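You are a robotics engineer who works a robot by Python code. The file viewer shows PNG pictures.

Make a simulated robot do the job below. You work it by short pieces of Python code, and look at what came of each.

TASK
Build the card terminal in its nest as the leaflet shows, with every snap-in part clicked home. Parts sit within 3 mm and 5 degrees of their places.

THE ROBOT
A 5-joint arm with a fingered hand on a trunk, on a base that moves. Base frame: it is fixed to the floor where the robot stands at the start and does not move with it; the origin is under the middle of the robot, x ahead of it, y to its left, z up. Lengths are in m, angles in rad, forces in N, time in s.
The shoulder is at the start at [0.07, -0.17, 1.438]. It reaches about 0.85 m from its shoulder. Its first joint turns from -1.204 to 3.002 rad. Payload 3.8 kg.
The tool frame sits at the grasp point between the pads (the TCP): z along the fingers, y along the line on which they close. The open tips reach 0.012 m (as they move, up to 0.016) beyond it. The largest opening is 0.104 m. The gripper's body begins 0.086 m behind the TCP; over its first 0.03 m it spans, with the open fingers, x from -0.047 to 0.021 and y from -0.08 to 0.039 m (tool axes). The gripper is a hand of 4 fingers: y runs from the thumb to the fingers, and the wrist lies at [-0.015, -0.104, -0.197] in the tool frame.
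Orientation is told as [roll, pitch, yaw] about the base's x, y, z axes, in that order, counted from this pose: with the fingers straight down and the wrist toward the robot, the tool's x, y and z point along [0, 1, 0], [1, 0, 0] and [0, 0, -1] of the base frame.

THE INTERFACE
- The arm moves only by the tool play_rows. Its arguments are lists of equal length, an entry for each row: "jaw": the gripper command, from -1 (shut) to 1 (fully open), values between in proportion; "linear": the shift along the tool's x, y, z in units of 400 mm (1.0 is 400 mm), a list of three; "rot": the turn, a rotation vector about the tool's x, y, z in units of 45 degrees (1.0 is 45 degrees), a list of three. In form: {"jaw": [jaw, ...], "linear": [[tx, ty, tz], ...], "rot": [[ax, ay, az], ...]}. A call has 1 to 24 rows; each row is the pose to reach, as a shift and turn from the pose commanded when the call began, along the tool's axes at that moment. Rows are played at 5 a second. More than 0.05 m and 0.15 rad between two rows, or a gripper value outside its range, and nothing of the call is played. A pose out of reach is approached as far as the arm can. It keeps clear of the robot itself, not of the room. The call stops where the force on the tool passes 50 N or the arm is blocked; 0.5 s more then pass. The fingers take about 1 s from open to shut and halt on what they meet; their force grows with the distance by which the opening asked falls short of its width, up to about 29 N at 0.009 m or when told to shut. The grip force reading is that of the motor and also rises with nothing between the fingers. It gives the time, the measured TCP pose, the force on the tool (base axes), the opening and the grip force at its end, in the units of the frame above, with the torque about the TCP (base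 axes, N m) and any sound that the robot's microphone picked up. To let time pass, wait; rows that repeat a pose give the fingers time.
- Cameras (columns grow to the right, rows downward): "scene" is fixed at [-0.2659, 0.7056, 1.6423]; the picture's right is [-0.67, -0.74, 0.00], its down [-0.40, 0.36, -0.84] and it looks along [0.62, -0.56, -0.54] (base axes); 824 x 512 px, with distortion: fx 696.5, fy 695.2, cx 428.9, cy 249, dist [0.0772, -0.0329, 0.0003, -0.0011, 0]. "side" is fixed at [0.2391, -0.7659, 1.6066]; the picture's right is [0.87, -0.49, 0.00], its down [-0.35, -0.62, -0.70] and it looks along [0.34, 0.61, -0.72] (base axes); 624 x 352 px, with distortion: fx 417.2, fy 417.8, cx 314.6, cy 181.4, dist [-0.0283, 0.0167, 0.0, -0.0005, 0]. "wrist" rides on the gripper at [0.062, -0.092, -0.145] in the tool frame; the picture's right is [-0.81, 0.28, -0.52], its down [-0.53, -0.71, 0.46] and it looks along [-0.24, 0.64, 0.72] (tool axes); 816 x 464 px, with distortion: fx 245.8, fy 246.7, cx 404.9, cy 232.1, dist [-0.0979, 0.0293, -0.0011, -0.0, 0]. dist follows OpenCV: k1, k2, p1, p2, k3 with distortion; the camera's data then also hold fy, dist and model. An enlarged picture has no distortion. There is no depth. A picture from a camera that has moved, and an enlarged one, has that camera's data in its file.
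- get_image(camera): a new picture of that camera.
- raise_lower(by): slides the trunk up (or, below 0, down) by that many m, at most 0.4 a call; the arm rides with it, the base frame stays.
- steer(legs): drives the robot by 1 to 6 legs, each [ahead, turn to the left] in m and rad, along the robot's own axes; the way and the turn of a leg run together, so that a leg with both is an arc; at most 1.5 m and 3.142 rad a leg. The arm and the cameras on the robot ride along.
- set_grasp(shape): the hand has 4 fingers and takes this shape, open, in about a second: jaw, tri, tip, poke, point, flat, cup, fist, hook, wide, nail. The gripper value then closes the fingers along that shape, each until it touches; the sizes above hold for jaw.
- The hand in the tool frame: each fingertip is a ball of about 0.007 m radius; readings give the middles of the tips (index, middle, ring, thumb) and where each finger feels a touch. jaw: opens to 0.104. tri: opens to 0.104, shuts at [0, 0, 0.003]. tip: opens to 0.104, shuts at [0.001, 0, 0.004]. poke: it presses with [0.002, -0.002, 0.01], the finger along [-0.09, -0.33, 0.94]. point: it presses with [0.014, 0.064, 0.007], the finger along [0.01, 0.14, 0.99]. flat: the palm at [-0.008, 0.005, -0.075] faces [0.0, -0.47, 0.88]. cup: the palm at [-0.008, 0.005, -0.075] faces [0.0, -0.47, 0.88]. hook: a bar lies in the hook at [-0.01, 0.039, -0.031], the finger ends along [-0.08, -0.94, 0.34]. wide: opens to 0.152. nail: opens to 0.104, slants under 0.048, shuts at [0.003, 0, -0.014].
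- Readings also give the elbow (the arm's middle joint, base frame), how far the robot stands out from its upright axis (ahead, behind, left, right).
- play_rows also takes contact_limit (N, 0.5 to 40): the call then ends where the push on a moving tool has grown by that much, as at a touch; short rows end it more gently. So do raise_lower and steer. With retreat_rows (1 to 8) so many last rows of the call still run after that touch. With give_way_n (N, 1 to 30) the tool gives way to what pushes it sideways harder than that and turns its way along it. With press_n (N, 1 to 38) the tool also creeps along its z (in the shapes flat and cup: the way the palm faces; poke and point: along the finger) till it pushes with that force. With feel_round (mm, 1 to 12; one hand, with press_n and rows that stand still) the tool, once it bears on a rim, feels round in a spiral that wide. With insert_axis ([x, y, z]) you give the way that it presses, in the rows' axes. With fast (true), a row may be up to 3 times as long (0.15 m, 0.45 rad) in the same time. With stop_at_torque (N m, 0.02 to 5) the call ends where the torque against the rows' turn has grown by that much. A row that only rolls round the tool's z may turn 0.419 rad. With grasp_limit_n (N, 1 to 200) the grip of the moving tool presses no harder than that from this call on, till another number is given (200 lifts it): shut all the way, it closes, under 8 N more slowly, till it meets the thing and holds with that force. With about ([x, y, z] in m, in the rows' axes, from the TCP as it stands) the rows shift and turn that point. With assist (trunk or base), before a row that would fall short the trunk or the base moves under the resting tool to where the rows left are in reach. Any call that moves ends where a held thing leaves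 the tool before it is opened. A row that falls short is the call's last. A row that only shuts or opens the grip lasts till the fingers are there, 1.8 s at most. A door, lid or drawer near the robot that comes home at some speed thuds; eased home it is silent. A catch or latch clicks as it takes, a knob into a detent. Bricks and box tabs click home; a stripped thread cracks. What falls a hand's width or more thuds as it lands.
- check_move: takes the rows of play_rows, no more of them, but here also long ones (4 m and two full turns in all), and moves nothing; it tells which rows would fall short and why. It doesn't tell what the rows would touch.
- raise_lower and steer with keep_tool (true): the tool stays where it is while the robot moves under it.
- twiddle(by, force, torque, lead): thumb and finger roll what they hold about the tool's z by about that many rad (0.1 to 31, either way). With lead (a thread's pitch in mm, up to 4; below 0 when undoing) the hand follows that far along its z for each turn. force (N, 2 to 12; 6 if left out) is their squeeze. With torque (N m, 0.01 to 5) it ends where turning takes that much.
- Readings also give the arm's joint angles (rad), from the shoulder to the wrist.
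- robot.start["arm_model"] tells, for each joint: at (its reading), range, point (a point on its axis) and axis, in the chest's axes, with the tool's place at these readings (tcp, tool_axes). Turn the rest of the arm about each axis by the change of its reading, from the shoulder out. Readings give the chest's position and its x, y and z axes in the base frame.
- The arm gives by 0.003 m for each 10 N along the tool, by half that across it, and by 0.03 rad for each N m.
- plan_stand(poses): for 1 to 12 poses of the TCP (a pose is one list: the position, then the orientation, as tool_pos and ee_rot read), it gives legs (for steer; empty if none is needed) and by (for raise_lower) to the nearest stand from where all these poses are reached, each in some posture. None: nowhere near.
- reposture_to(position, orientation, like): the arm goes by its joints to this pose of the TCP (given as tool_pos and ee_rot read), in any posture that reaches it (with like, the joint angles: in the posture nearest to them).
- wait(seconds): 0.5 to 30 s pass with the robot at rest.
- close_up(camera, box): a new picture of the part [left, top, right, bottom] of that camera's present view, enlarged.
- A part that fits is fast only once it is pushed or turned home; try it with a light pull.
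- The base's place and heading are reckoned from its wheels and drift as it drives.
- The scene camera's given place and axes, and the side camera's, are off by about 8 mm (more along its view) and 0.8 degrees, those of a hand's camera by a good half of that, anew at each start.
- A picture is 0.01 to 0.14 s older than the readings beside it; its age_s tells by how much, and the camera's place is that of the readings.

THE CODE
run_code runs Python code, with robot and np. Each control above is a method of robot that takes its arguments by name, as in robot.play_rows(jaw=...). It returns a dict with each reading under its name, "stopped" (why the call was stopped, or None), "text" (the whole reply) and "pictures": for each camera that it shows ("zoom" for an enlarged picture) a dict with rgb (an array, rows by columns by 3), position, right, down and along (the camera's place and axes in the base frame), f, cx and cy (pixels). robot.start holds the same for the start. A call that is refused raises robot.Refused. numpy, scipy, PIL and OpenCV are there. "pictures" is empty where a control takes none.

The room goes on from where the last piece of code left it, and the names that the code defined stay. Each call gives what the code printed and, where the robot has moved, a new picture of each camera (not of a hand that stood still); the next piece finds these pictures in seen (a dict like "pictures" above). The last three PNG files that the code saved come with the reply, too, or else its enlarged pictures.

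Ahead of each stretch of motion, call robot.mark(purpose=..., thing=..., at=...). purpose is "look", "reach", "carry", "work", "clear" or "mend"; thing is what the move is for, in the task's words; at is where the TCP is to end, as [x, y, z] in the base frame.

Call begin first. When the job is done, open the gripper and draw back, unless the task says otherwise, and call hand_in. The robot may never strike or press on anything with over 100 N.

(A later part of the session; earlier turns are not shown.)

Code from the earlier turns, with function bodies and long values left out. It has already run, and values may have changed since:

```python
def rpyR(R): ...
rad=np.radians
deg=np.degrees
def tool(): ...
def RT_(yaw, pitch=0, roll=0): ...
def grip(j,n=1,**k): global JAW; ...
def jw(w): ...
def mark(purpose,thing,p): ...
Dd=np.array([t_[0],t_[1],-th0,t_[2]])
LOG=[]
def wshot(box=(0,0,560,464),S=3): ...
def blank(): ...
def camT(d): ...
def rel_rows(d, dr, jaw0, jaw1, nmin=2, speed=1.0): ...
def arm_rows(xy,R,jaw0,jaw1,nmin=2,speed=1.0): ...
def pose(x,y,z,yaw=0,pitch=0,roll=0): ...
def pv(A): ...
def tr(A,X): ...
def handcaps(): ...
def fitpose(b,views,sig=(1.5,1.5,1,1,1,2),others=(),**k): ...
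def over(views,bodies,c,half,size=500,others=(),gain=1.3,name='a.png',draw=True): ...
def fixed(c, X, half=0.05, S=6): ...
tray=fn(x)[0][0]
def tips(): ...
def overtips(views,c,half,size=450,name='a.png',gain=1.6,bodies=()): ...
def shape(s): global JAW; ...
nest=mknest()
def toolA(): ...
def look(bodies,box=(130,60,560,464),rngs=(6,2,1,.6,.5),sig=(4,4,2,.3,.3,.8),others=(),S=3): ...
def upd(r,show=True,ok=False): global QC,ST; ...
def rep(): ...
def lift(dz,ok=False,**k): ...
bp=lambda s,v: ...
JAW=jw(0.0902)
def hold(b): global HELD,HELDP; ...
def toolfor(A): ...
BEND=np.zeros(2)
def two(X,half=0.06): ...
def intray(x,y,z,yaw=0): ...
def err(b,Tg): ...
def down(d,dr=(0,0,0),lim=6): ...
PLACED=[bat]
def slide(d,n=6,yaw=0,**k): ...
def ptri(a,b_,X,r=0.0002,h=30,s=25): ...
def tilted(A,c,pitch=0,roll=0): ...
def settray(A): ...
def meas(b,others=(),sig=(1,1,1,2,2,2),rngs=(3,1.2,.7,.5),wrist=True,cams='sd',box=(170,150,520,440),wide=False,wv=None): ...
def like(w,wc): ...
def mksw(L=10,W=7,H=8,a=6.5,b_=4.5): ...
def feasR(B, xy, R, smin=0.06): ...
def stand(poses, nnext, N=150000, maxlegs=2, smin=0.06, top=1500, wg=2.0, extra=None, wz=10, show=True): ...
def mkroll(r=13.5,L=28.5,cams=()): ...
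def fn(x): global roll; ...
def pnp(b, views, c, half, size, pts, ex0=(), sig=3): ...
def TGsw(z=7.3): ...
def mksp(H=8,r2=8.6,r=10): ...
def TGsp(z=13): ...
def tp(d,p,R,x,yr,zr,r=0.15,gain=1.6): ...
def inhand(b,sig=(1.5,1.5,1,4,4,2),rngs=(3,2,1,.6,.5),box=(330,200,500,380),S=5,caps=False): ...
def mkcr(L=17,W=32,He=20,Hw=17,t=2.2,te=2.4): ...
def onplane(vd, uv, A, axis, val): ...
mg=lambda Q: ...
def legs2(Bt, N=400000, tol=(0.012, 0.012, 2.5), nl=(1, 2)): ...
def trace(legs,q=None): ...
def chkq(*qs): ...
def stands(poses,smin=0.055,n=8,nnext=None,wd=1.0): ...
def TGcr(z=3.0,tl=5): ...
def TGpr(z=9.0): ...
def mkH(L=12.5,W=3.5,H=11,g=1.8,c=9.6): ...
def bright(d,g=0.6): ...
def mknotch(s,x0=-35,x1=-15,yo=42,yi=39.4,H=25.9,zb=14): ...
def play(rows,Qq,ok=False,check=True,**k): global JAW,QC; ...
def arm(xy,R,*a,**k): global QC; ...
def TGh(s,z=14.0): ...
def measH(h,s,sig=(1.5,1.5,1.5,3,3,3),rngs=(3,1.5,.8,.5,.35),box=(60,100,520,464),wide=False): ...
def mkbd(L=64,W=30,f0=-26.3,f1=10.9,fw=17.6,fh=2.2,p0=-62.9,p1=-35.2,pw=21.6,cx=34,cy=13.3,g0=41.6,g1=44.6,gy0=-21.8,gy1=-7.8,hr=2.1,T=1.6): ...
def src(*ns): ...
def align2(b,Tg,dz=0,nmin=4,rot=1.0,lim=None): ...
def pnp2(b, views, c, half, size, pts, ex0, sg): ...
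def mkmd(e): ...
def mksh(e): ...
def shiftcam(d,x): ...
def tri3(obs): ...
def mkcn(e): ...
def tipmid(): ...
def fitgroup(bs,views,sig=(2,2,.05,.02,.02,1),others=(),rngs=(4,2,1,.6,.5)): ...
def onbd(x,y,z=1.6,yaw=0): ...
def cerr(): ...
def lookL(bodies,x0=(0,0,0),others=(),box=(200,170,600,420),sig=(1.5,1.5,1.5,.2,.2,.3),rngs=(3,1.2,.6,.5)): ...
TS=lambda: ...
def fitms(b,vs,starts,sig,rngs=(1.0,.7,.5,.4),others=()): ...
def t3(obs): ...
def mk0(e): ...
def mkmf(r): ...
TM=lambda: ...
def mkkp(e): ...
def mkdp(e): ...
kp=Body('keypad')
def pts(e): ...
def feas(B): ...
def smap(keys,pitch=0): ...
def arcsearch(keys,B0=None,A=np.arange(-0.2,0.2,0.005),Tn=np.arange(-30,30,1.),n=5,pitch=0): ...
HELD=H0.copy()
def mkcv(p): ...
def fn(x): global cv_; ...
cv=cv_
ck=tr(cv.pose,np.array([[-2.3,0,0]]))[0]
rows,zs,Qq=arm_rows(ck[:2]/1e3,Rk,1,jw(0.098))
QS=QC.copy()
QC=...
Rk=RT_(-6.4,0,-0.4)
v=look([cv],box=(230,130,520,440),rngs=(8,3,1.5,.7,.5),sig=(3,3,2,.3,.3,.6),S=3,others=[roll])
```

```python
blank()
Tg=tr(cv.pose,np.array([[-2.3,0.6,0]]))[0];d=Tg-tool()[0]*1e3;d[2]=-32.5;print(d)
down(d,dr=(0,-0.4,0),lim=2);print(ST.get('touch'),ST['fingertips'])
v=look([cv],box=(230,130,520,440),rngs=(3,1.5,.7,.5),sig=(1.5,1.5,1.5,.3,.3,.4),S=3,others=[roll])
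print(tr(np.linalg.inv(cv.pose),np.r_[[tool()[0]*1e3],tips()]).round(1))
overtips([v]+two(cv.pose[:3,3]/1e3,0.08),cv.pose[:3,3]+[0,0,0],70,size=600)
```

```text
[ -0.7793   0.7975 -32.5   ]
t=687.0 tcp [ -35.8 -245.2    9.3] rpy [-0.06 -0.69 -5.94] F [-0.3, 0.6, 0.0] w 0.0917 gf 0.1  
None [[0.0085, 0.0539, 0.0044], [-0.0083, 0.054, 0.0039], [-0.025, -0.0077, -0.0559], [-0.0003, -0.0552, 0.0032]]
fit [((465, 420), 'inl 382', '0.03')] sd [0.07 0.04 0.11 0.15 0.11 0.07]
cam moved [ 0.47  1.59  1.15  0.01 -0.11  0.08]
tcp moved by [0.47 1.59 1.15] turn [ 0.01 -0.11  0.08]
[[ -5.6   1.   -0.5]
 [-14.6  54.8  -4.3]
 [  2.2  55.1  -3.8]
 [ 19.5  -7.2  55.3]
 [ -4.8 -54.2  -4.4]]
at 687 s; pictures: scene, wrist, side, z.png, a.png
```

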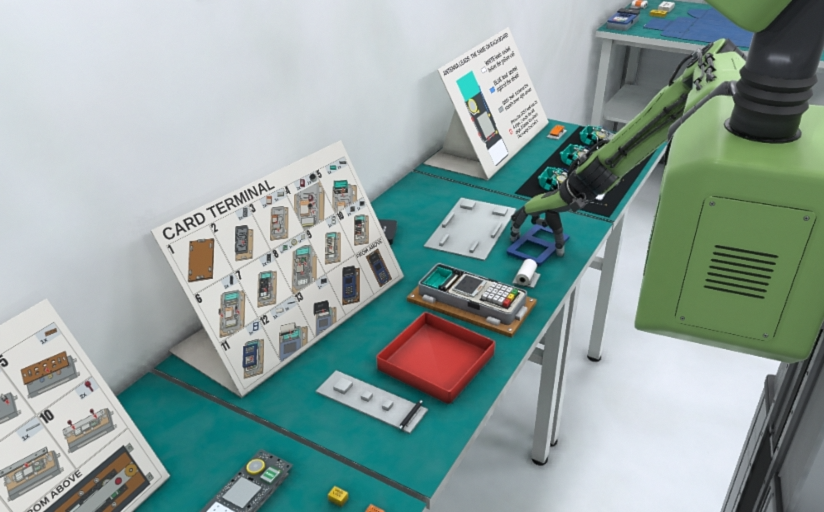

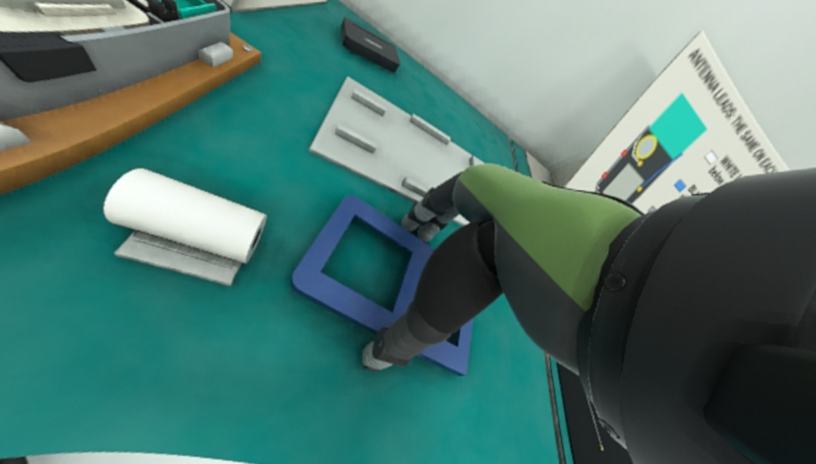

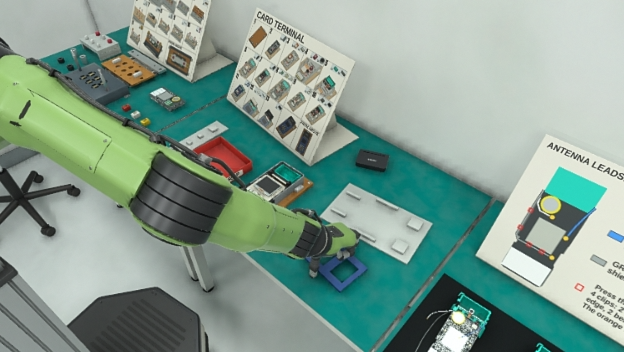

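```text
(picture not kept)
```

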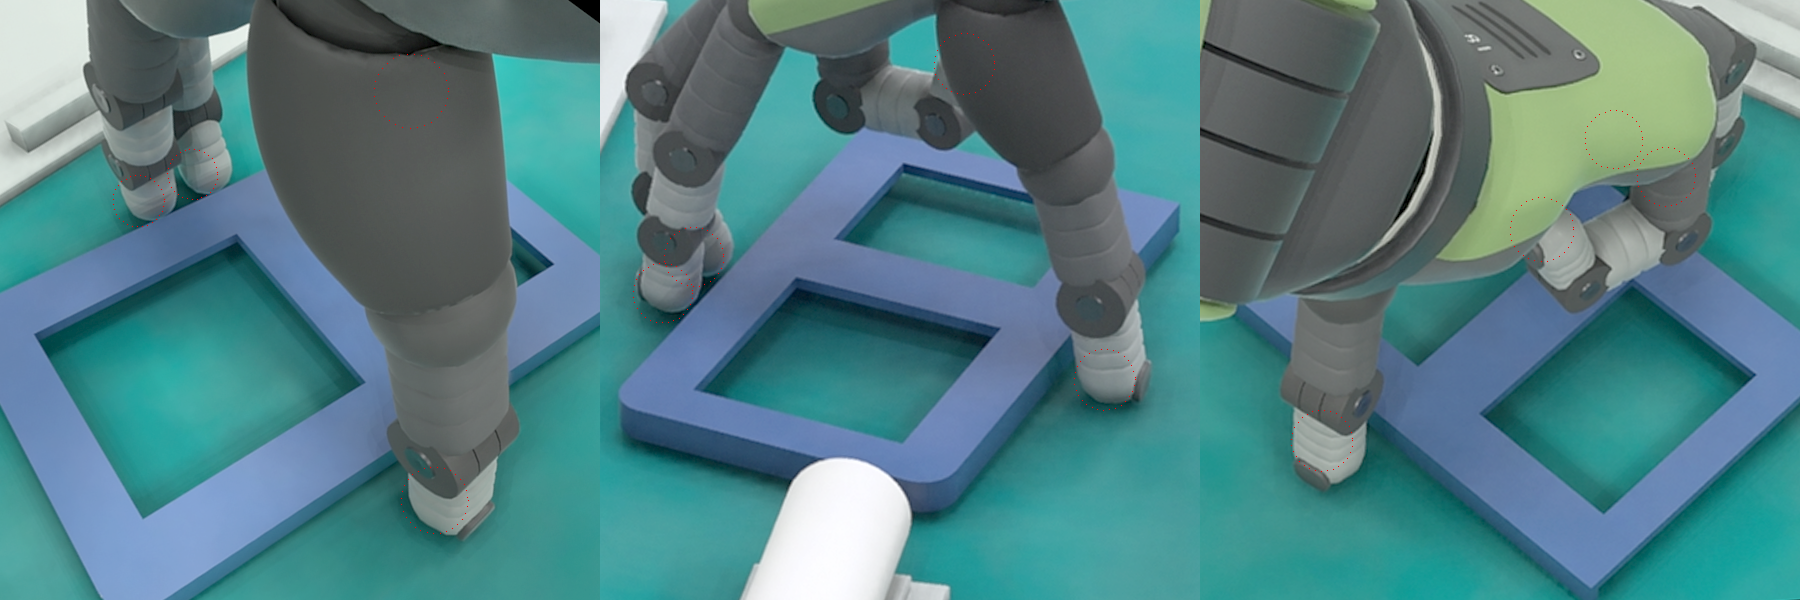

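```python
blank()
grip(-1,2,grasp_limit_n=6);print(ST['touch'],ST['fingertips'])
BOXC=(230,130,520,440)
a=camT(wshot(BOXC,3));a['caps']=handcaps()
fitpose(cv,[a],sig=(1,1,.7,1,1,1.5),rngs=(3,1.5,.7,.5),others=[roll]);hold(cv);H0=HELD.copy();print(pv(HELD))
print(tr(np.linalg.inv(cv.pose),tr(toolA(),np.array([t for t in ST['touch'] if t])*1e3)).round(1))
```

```text
t=688.1 tcp [ -35.4 -243.3   10.8] rpy [-0.06 -0.69 -5.86] F [-0.1, 0.5, 1.5] w 0.0792 gf 5.7  {'mean force': [-0.1, 0.08, 0.72]}
[[0.0088, 0.042, 0.0036], [-0.009, 0.0441, 0.005], None, [-0.0005, -0.0429, 0.0034]] [[0.009, 0.047, 0.0034], [-0.0083, 0.0479, 0.0049], [-0.025, -0.0066, -0.0584], [0.0003, -0.048, 0.0027]]
fit [((445, 412), 'inl 404', '0.03')] sd [0.07 0.04 0.1  0.16 0.13 0.07]
front cover [ -36.54 -249.08   11.18  -96.11    0.01   -0.45]
[  -5.82   -0.54   -0.38 -179.76   -0.06  178.86]
[[-14.8  42.6  -3.1]
 [  3.   44.8  -4.5]
 [ -5.1 -42.3  -4.6]]
at 688 s; pictures: scene, wrist, side, z.png
```

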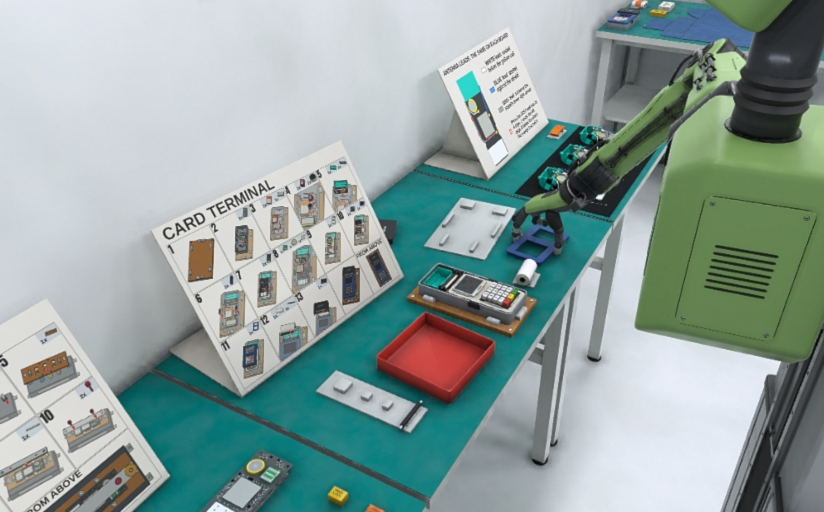

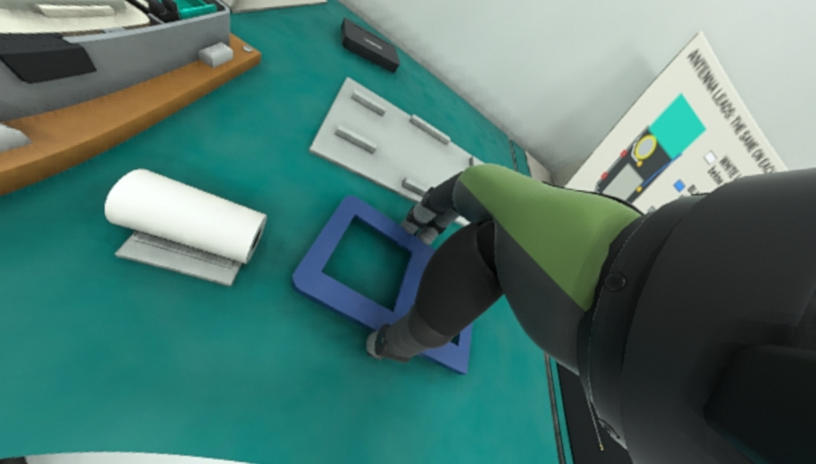

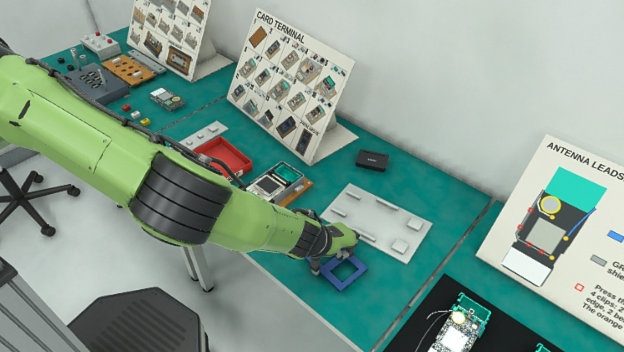

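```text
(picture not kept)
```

```python
blank()
Tc=tray.pose@pose(-30,0,34);p_,R_=toolfor(Tc);mark('carry','front cover',p_);print(p_,deg(rpyR(R_)))
lift(0.039)
a=inhand(cv,sig=(.7,.7,1.5,2,3,1),box=BOXC,S=3,caps=True);print(ST['touch']);print(pv(np.linalg.inv(H0)@HELD))
print(tr(np.linalg.inv(cv.pose),tr(toolA(),np.array([t for t in ST['touch'] if t])*1e3)).round(1))
```

```text
[-0.0361  0.0003  0.0436] [ 0.0026 -1.0955 90.1567]
t=689.2 tcp [ -35.2 -246.    49. ] rpy [-0.06 -0.57 -5.86] F [-0.3, -0.4, -0.5] w 0.078 gf 5.9  
fit [((426, 219), 'inl 209', '0.03')] sd [0.14 0.16 0.26 0.29 0.22 0.12]
front cover [ -35.76 -249.95   49.25  -95.9     2.      0.19]
held [  -4.02   -0.18   -0.25 -179.94   -2.06  179.62]
[[0.0082, 0.0416, 0.0033], [-0.0087, 0.0424, 0.0034], None, [0.0001, -0.0421, 0.0017]]
[-1.81  0.36 -0.12  0.23  1.99  0.76]
[[-12.1  41.8  -3.7]
 [  4.8  42.6  -3.2]
 [ -4.  -41.9  -2.4]]
at 689 s; pictures: scene, wrist, side, z.png
```

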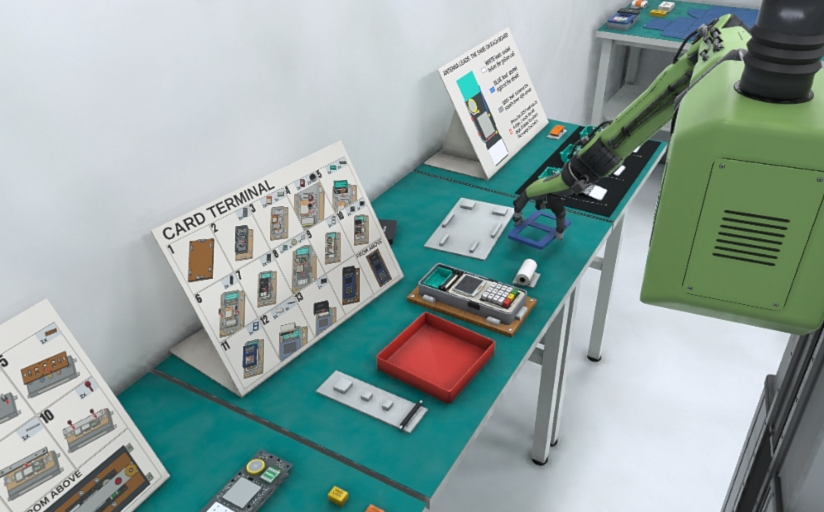

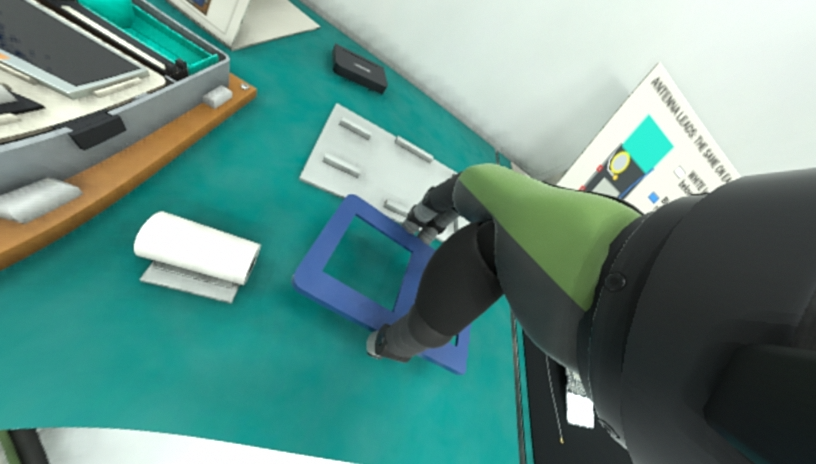

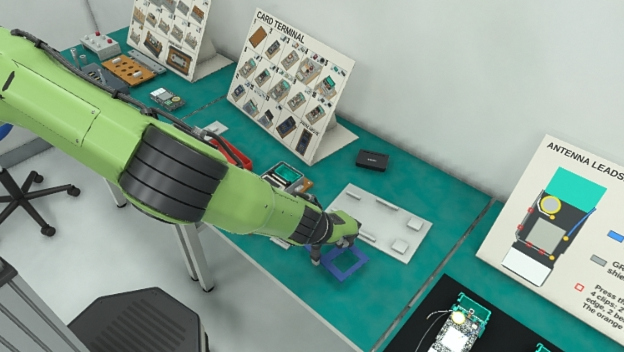

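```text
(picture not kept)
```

```python
blank()
fv=two(cv.pose[:3,3]/1e3,0.085)
fitpose(cv,fv,sig=(1.5,1.5,1.5,2,2,1),rngs=(3,1.5,.7,.5));print(pv(np.linalg.inv(toolA())@cv.pose))
over(fv+[a],[cv],cv.pose[:3,3],80,size=600)
```

```text
fit [((537, 535), 'inl 528', '0.03'), ((373, 362), 'inl 358', '0.04')] sd [0.03 0.03 0.03 0.03 0.06 0.04]
front cover [ -36.29 -249.29   49.49  -96.19    1.46   -0.23]
[  -3.41   -0.77   -0.49 -179.66   -1.52  179.2 ]
at 689 s; pictures: z.png, a.png
```

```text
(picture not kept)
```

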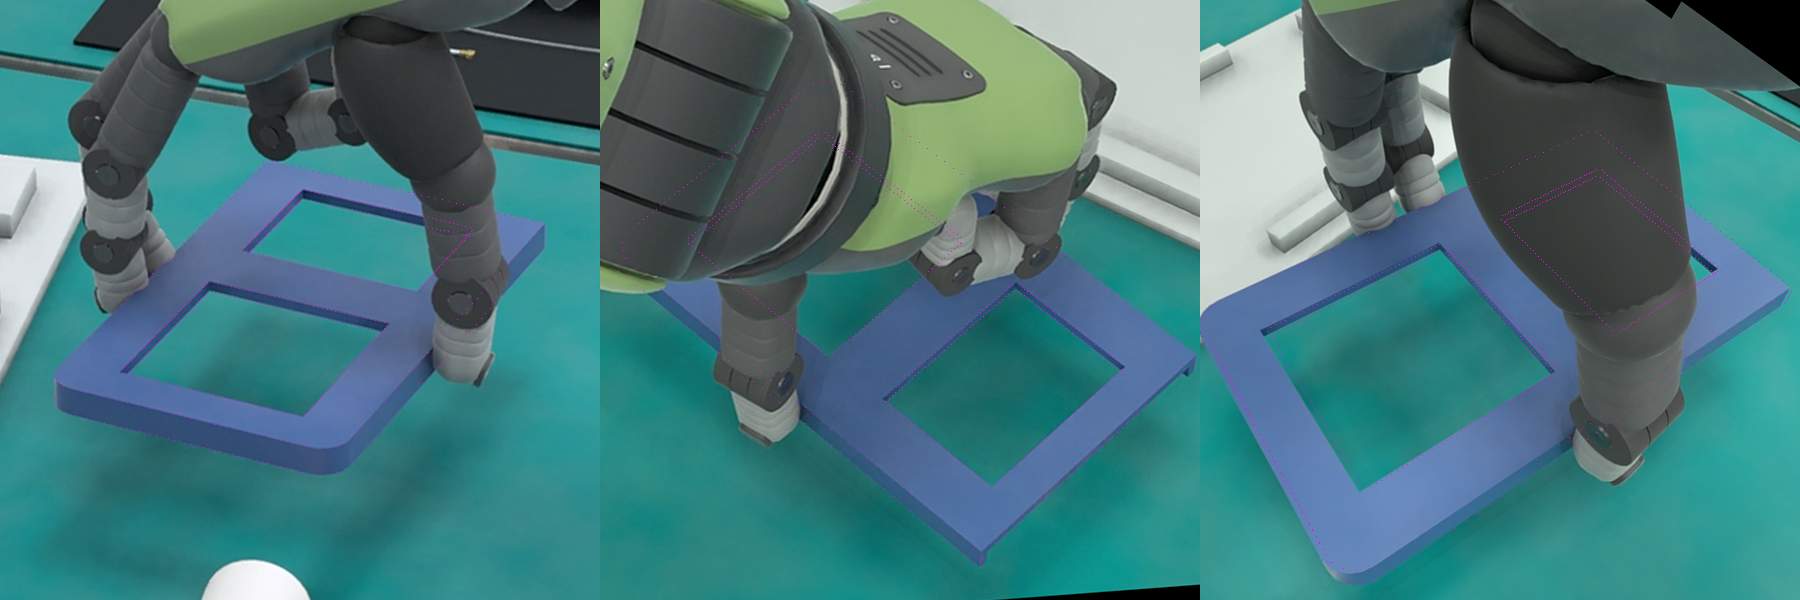

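```python
blank()
hold(cv);H1=HELD.copy();p_,R_=toolfor(Tc@pose(0,0,13));print(p_,deg(rpyR(R_)))
arm(p_[:2],R_,JAW,zmin=0.045,z=p_[2]);print(ST['touch'])
cv.pose=toolA()@HELD
fv=two([-0.02,0,0.04],0.105);fitpose(cv,fv,sig=(2,2,2,2,4,1),rngs=(5,3,1.5,.7,.5));hold(cv);print(pv(HELD))
vs=meas(cv,sig=(1,1,1,1,1,1),box=(200,100,560,460),wide=True);Tc=tray.pose@pose(-30,0,34);print(err(cv,Tc))
over(vs,[cv,tray],cv.pose[:3,3]-[0,0,8],90,size=640)
```

```text
[-0.0336  0.0005  0.0565] [-1.4483 -0.7464 90.2528]
t=695.1 tcp [-33.5   1.7  56.6] rpy [-1.43 -0.86 89.88] F [0.2, -0.1, -0.7] w 0.078 gf 5.7  
[[0.0079, 0.0425, 0.0035], [-0.0089, 0.0423, 0.0035], None, [-0.0001, -0.043, 0.0028]]
fit [((468, 458), 'inl 436', '0.04'), ((515, 483), 'inl 466', '0.04')] sd [0.03 0.04 0.03 0.06 0.03 0.05]
front cover [-32.17  -0.54  57.78  -0.28   0.42   0.05]
[  -1.36   -2.24   -1.18 -179.84   -1.85  179.19]
tray [-0.24 -0.31  9.98 -0.09  0.08 -0.05]
fit [((555, 512), 'inl 474', '0.04')] sd [0.07 0.05 0.1  0.07 0.06 0.03]
cam moved [-0.99 -1.38  0.73  0.13  0.09 -0.13]
tcp moved by [-0.99 -1.38  0.73] turn [ 0.13  0.09 -0.13]
fit [((466, 418), 'inl 418', '0.06'), ((468, 455), 'inl 432', '0.05'), ((515, 484), 'inl 464', '0.05')] sd [0.02 0.03 0.03 0.05 0.03 0.04]
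front cover [-32.11  -0.59  57.82  -0.28   0.46   0.07]
in shell [-31.93  -0.38  47.79  -0.19   0.39   0.12]
[-1.91 -0.36 13.79  0.12  0.39 -0.19]
at 695 s; pictures: scene, wrist, side, z.png, a.png
```

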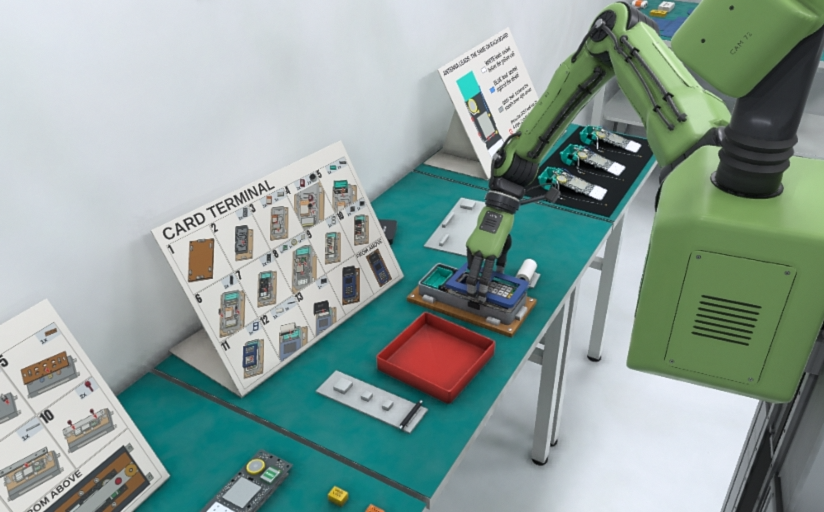

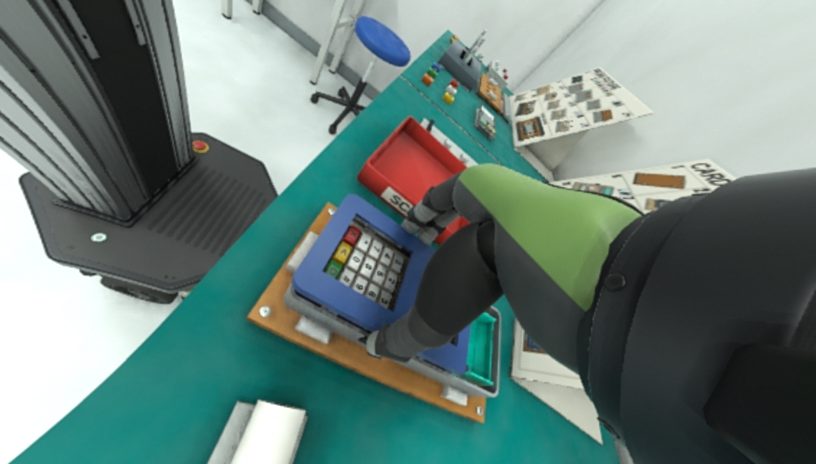

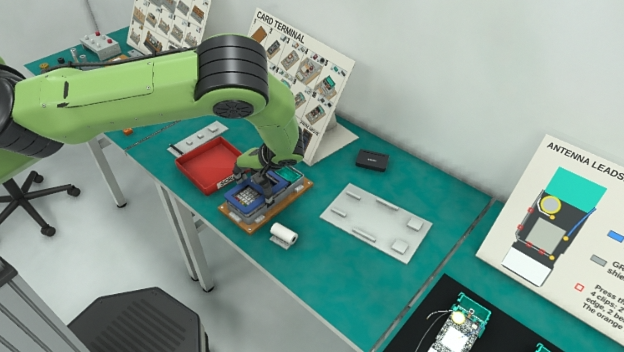

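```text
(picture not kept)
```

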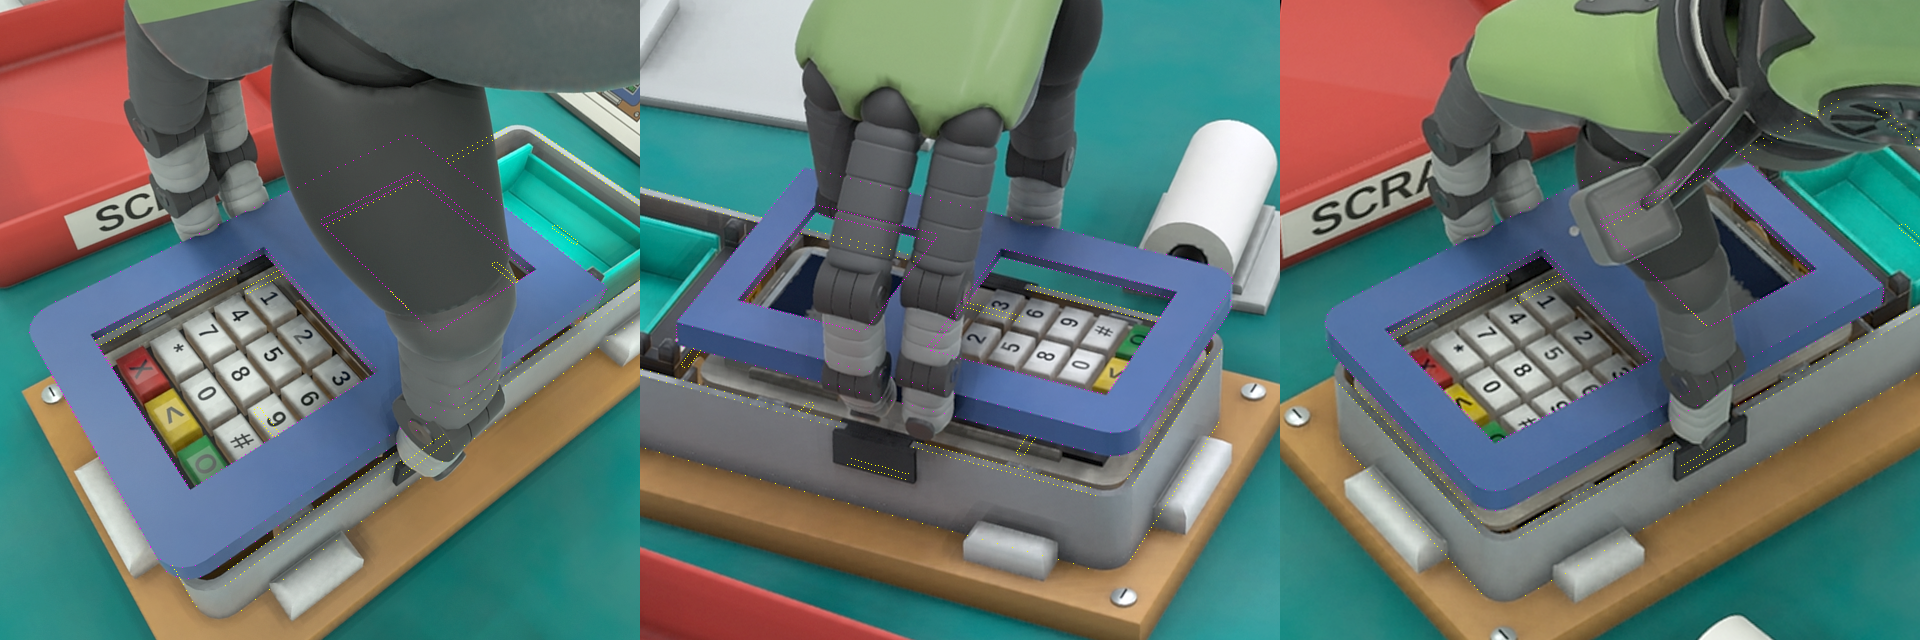

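```python
blank()
hold(cv);Tc=tray.pose@pose(-29.93,0,34)
align2(cv,Tc,dz=4.8,lim=3);print(ST['touch'])
vs=meas(cv,sig=(1,1,1,1,1,1),box=(200,100,560,460));Tc=tray.pose@pose(-29.93,0,34);print(err(cv,Tc))
```

```text
align by [ 1.98  0.35 -9.01] [-0.12 -0.39  0.19]
t=697.4 tcp [-32.7  -0.1  48.6] rpy [-1.83 -0.63 89.81] F [0.1, 0.1, -0.8] w 0.079 gf 6.1  
[[0.009, 0.0421, 0.0043], [-0.0087, 0.0415, 0.0045], None, [0.0004, -0.0426, 0.0028]]
tray [-0.26 -0.29 10.   -0.1   0.08 -0.05]
fit [((497, 404), 'inl 363', '0.04')] sd [0.08 0.09 0.27 0.08 0.13 0.04]
cam moved [ 1.1  -1.55 -2.57  0.07  0.2   0.19]
tcp moved by [ 1.1  -1.55 -2.57] turn [0.07 0.2  0.19]
fit [((461, 304), 'inl 213', '0.09'), ((457, 443), 'inl 434', '0.06'), ((507, 458), 'inl 371', '0.09')] sd [0.03 0.03 0.03 0.06 0.04 0.04]
front cover [-30.78  -0.47  48.29  -0.51  -0.93  -0.17]
in shell [-30.58  -0.26  38.24  -0.41  -1.01  -0.12]
[-0.64 -0.26  4.24 -0.12 -1.01 -0.41]
at 697 s; pictures: scene, wrist, side, z.png
```

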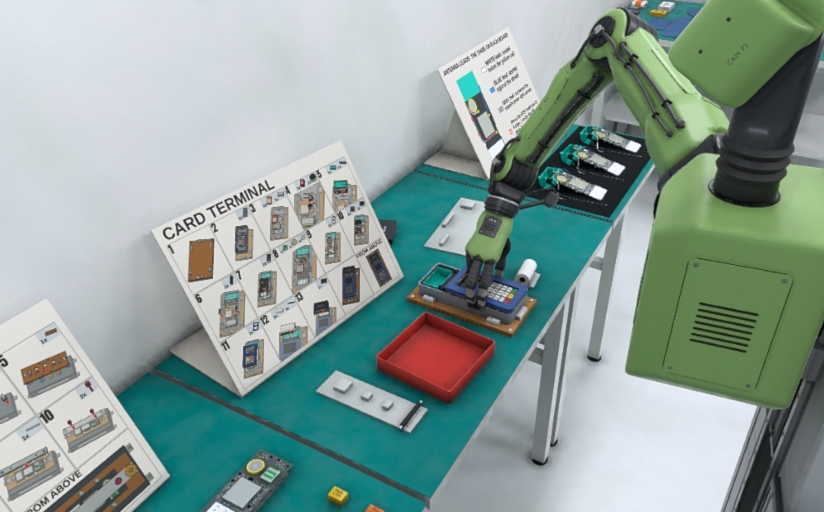

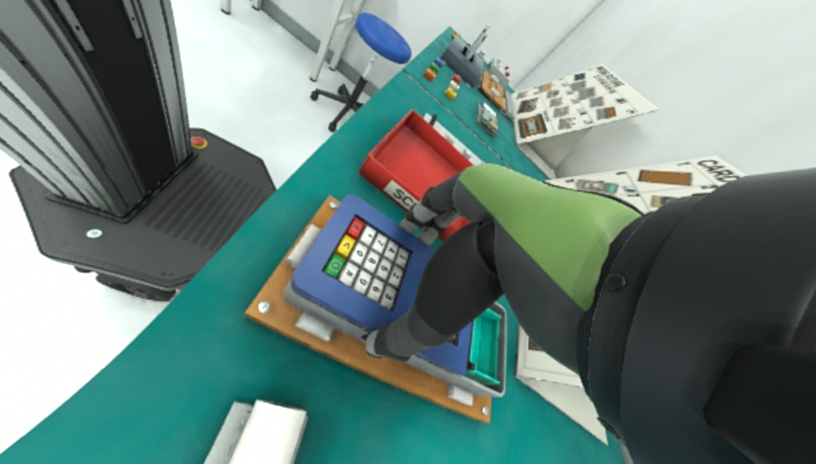

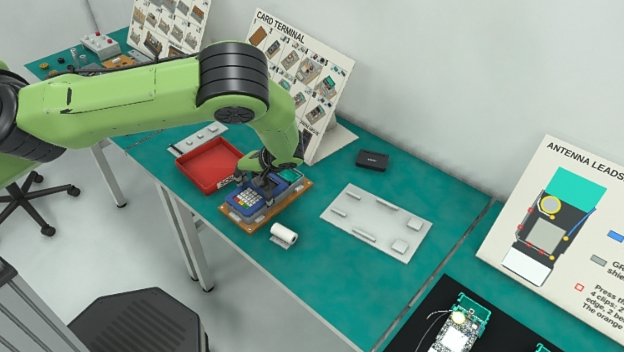

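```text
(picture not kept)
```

```python
blank()
fv=two([-0.03,0,0.04],0.09);fitpose(cv,fv,sig=(1,1,1,1,1,1),rngs=(1.5,.7,.5),others=[kp,tray]);print(err(cv,Tc))
a1=over(fv,[cv],[-30,0,40],85,size=900,draw=False,name='a.png')
a2=over(fv,[cv],[20,0,40],50,size=900,draw=False,name='b.png')
```

```text
fit [((456, 440), 'inl 433', '0.05'), ((499, 448), 'inl 418', '0.06')] sd [0.03 0.04 0.03 0.06 0.04 0.05]
front cover [-30.9   -0.44  48.3   -0.51  -0.91  -0.1 ]
[-0.76 -0.22  4.25 -0.05 -0.99 -0.42]
at 697 s; pictures: z.png, a.png, b.png
```

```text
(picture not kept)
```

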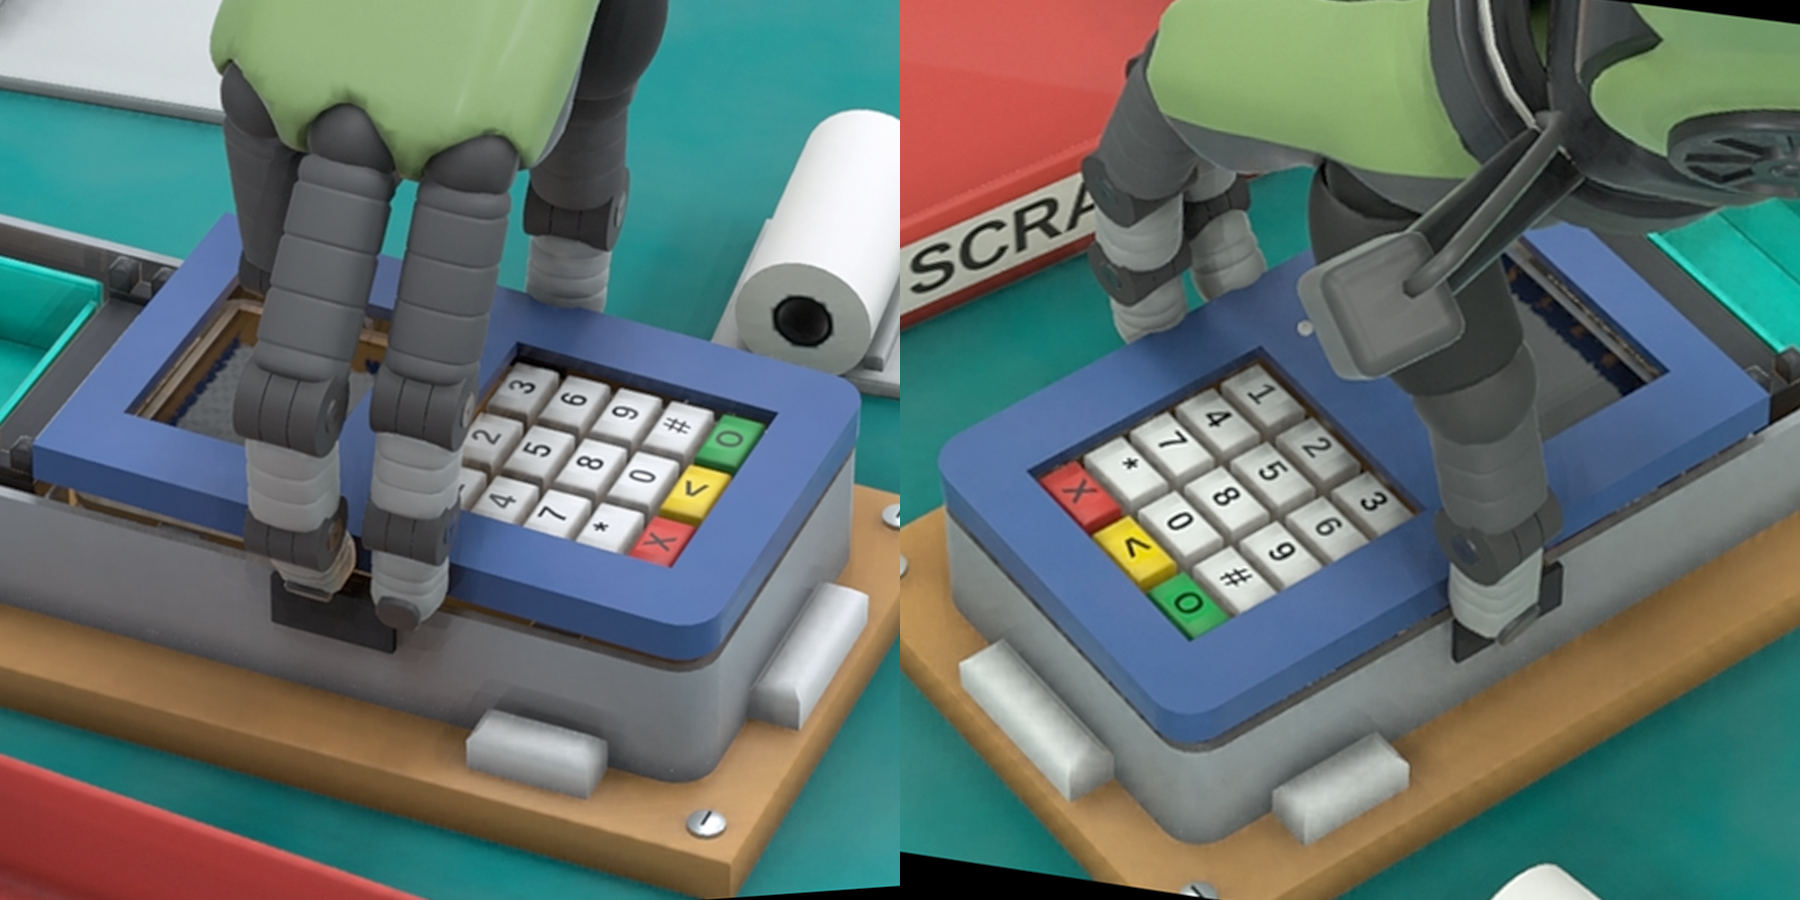

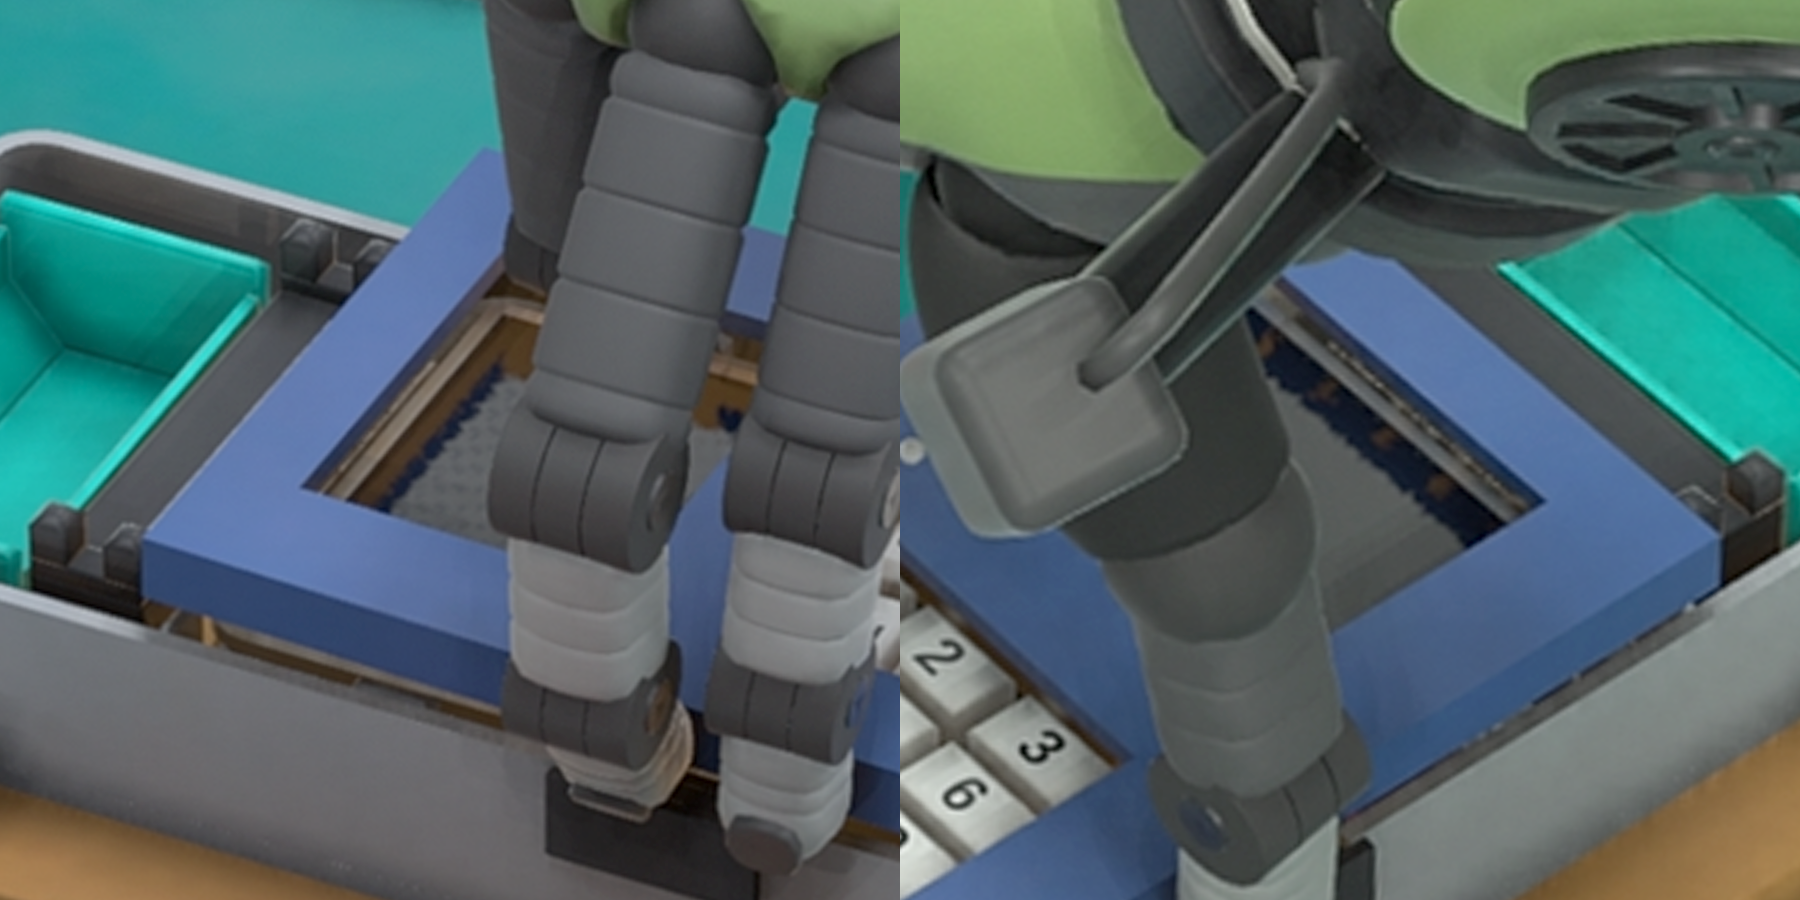

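```python
blank()
Dd[3]+=0.002
hold(cv)
rows,dz,Qq=rel_rows(np.array([0.75,0.25,0])/1e3,rad(np.array([0,0.4,0.4])),JAW,JAW);print(dz*1e3)
play(rows,Qq);rep()
def mcv(b=None,T0=None,oth=None):
    fv=two([-0.0,0,0.04],0.115)
    P0=tray.pose.copy();fitpose(tray,fv,sig=(.4,.4,.03,.02,.02,.25),rngs=(1.5,.6,.5),others=[nest,cv]+PLACED,show=False);A=tray.pose;tray.pose=P0;settray(A)
    fitpose(cv,fv,sig=(1,1,2,1,1,1),rngs=(3,1.5,.7,.5),others=[kp,tray]);print(err(cv,tray.pose@pose(-29.93,0,34)));return fv
cv.pose=toolA()@HELD;fv=mcv()
```

```text
[0.     1.0488 2.1108]
t=698.1 tcp [-29.5  -0.7  49.6] rpy [-1.83 -0.74 90.51] F [-0.4, 0.6, -0.7] w 0.0802 gf 5.4  
tray [-0.33 -0.33  9.99 -0.06  0.08 -0.04]
fit [((466, 454), 'inl 423', '0.05'), ((505, 458), 'inl 434', '0.06')] sd [0.03 0.04 0.03 0.06 0.04 0.05]
front cover [-30.16  -0.45  49.4    0.15  -1.58  -0.11]
[ 0.06 -0.18  5.36 -0.06 -1.66  0.21]
at 698 s; pictures: scene, wrist, side, z.png
```

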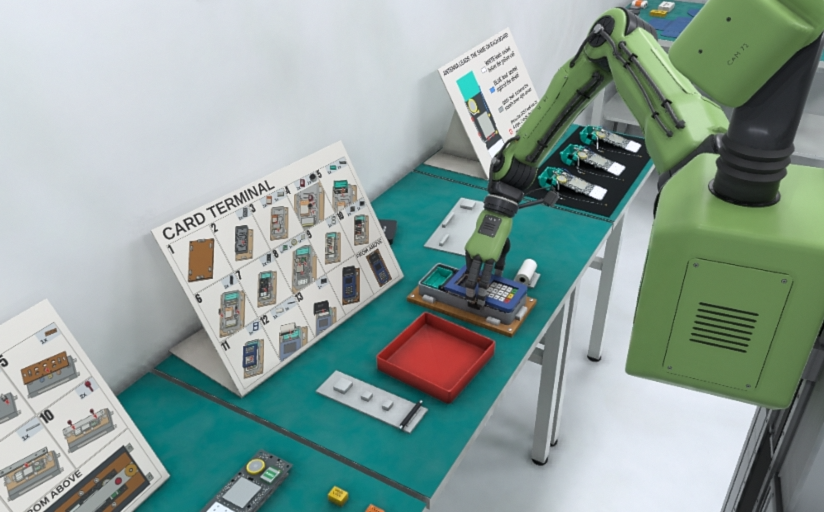

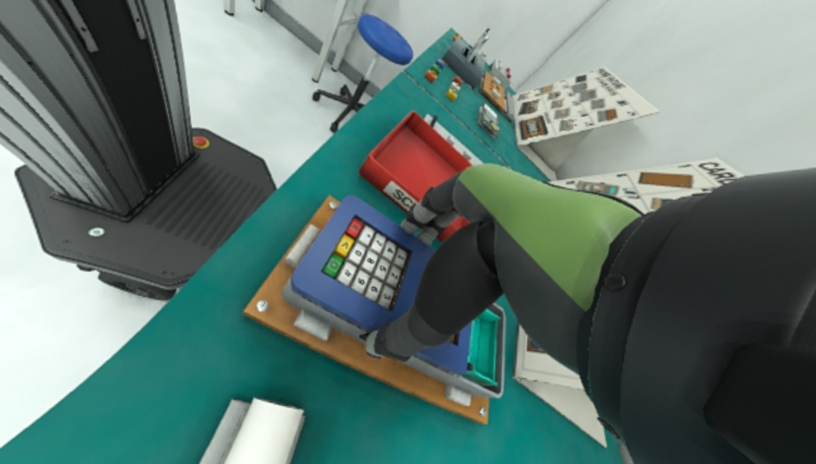

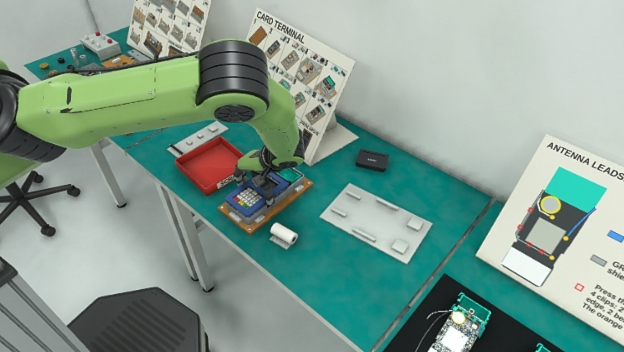

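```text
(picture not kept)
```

```python
blank()
hold(cv)
lift(-0.005,ok=True,contact_limit=3);print(ST['touch'],ST['fingertips'])
cv.pose=toolA()@HELD;fv=mcv()
a1=over(fv,[cv],[-30,0,40],85,size=900,draw=False,name='a.png')
```

```text
t=698.9 tcp [-30.9  -0.5  43.3] rpy [-1.38 -0.52 90.46] F [-0.7, -0.2, 0.9] w 0.0801 gf 5.9  
[[0.0091, 0.0425, 0.0041], [-0.008, 0.0414, 0.0045], None, [-0.0003, -0.0422, 0.0028]] [[0.0093, 0.0472, 0.0037], [-0.0067, 0.0472, 0.0039], [-0.0259, -0.0039, -0.0661], [0.0006, -0.048, 0.0029]]
tray [-0.37 -0.39  9.99  0.02  0.08 -0.04]
fit [((416, 413), 'inl 384', '0.07'), ((446, 416), 'inl 352', '0.14')] sd [0.04 0.05 0.04 0.08 0.04 0.06]
front cover [-30.58  -0.69  44.21   0.08   0.01  -0.36]
[-0.33 -0.32  0.18 -0.32 -0.07  0.06]
at 699 s; pictures: scene, wrist, side, z.png, a.png
```

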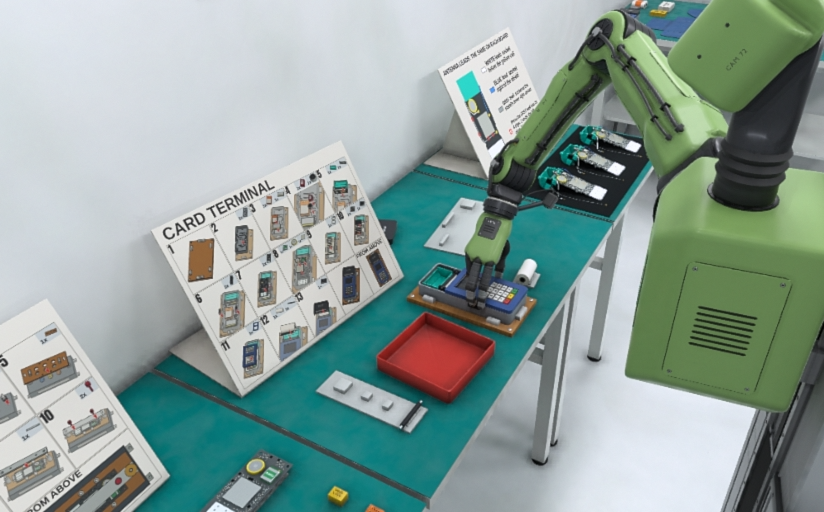

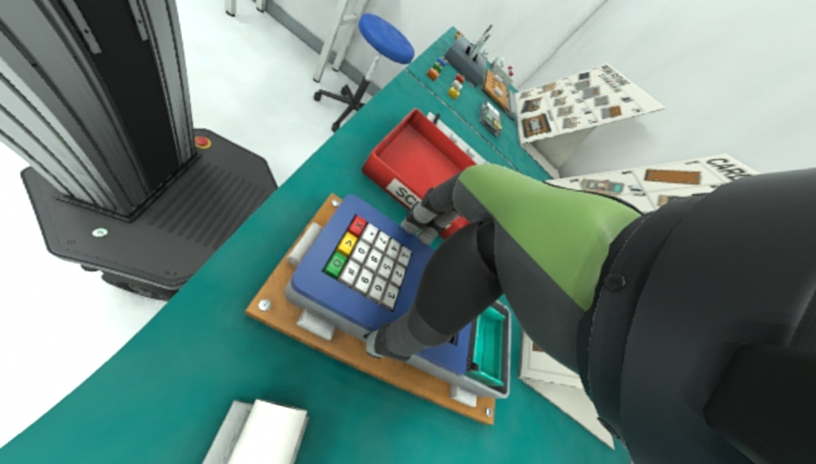

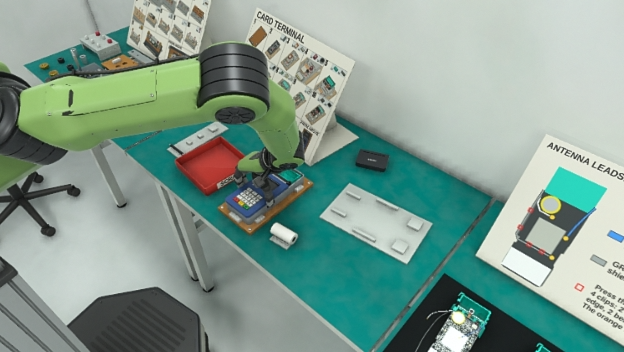

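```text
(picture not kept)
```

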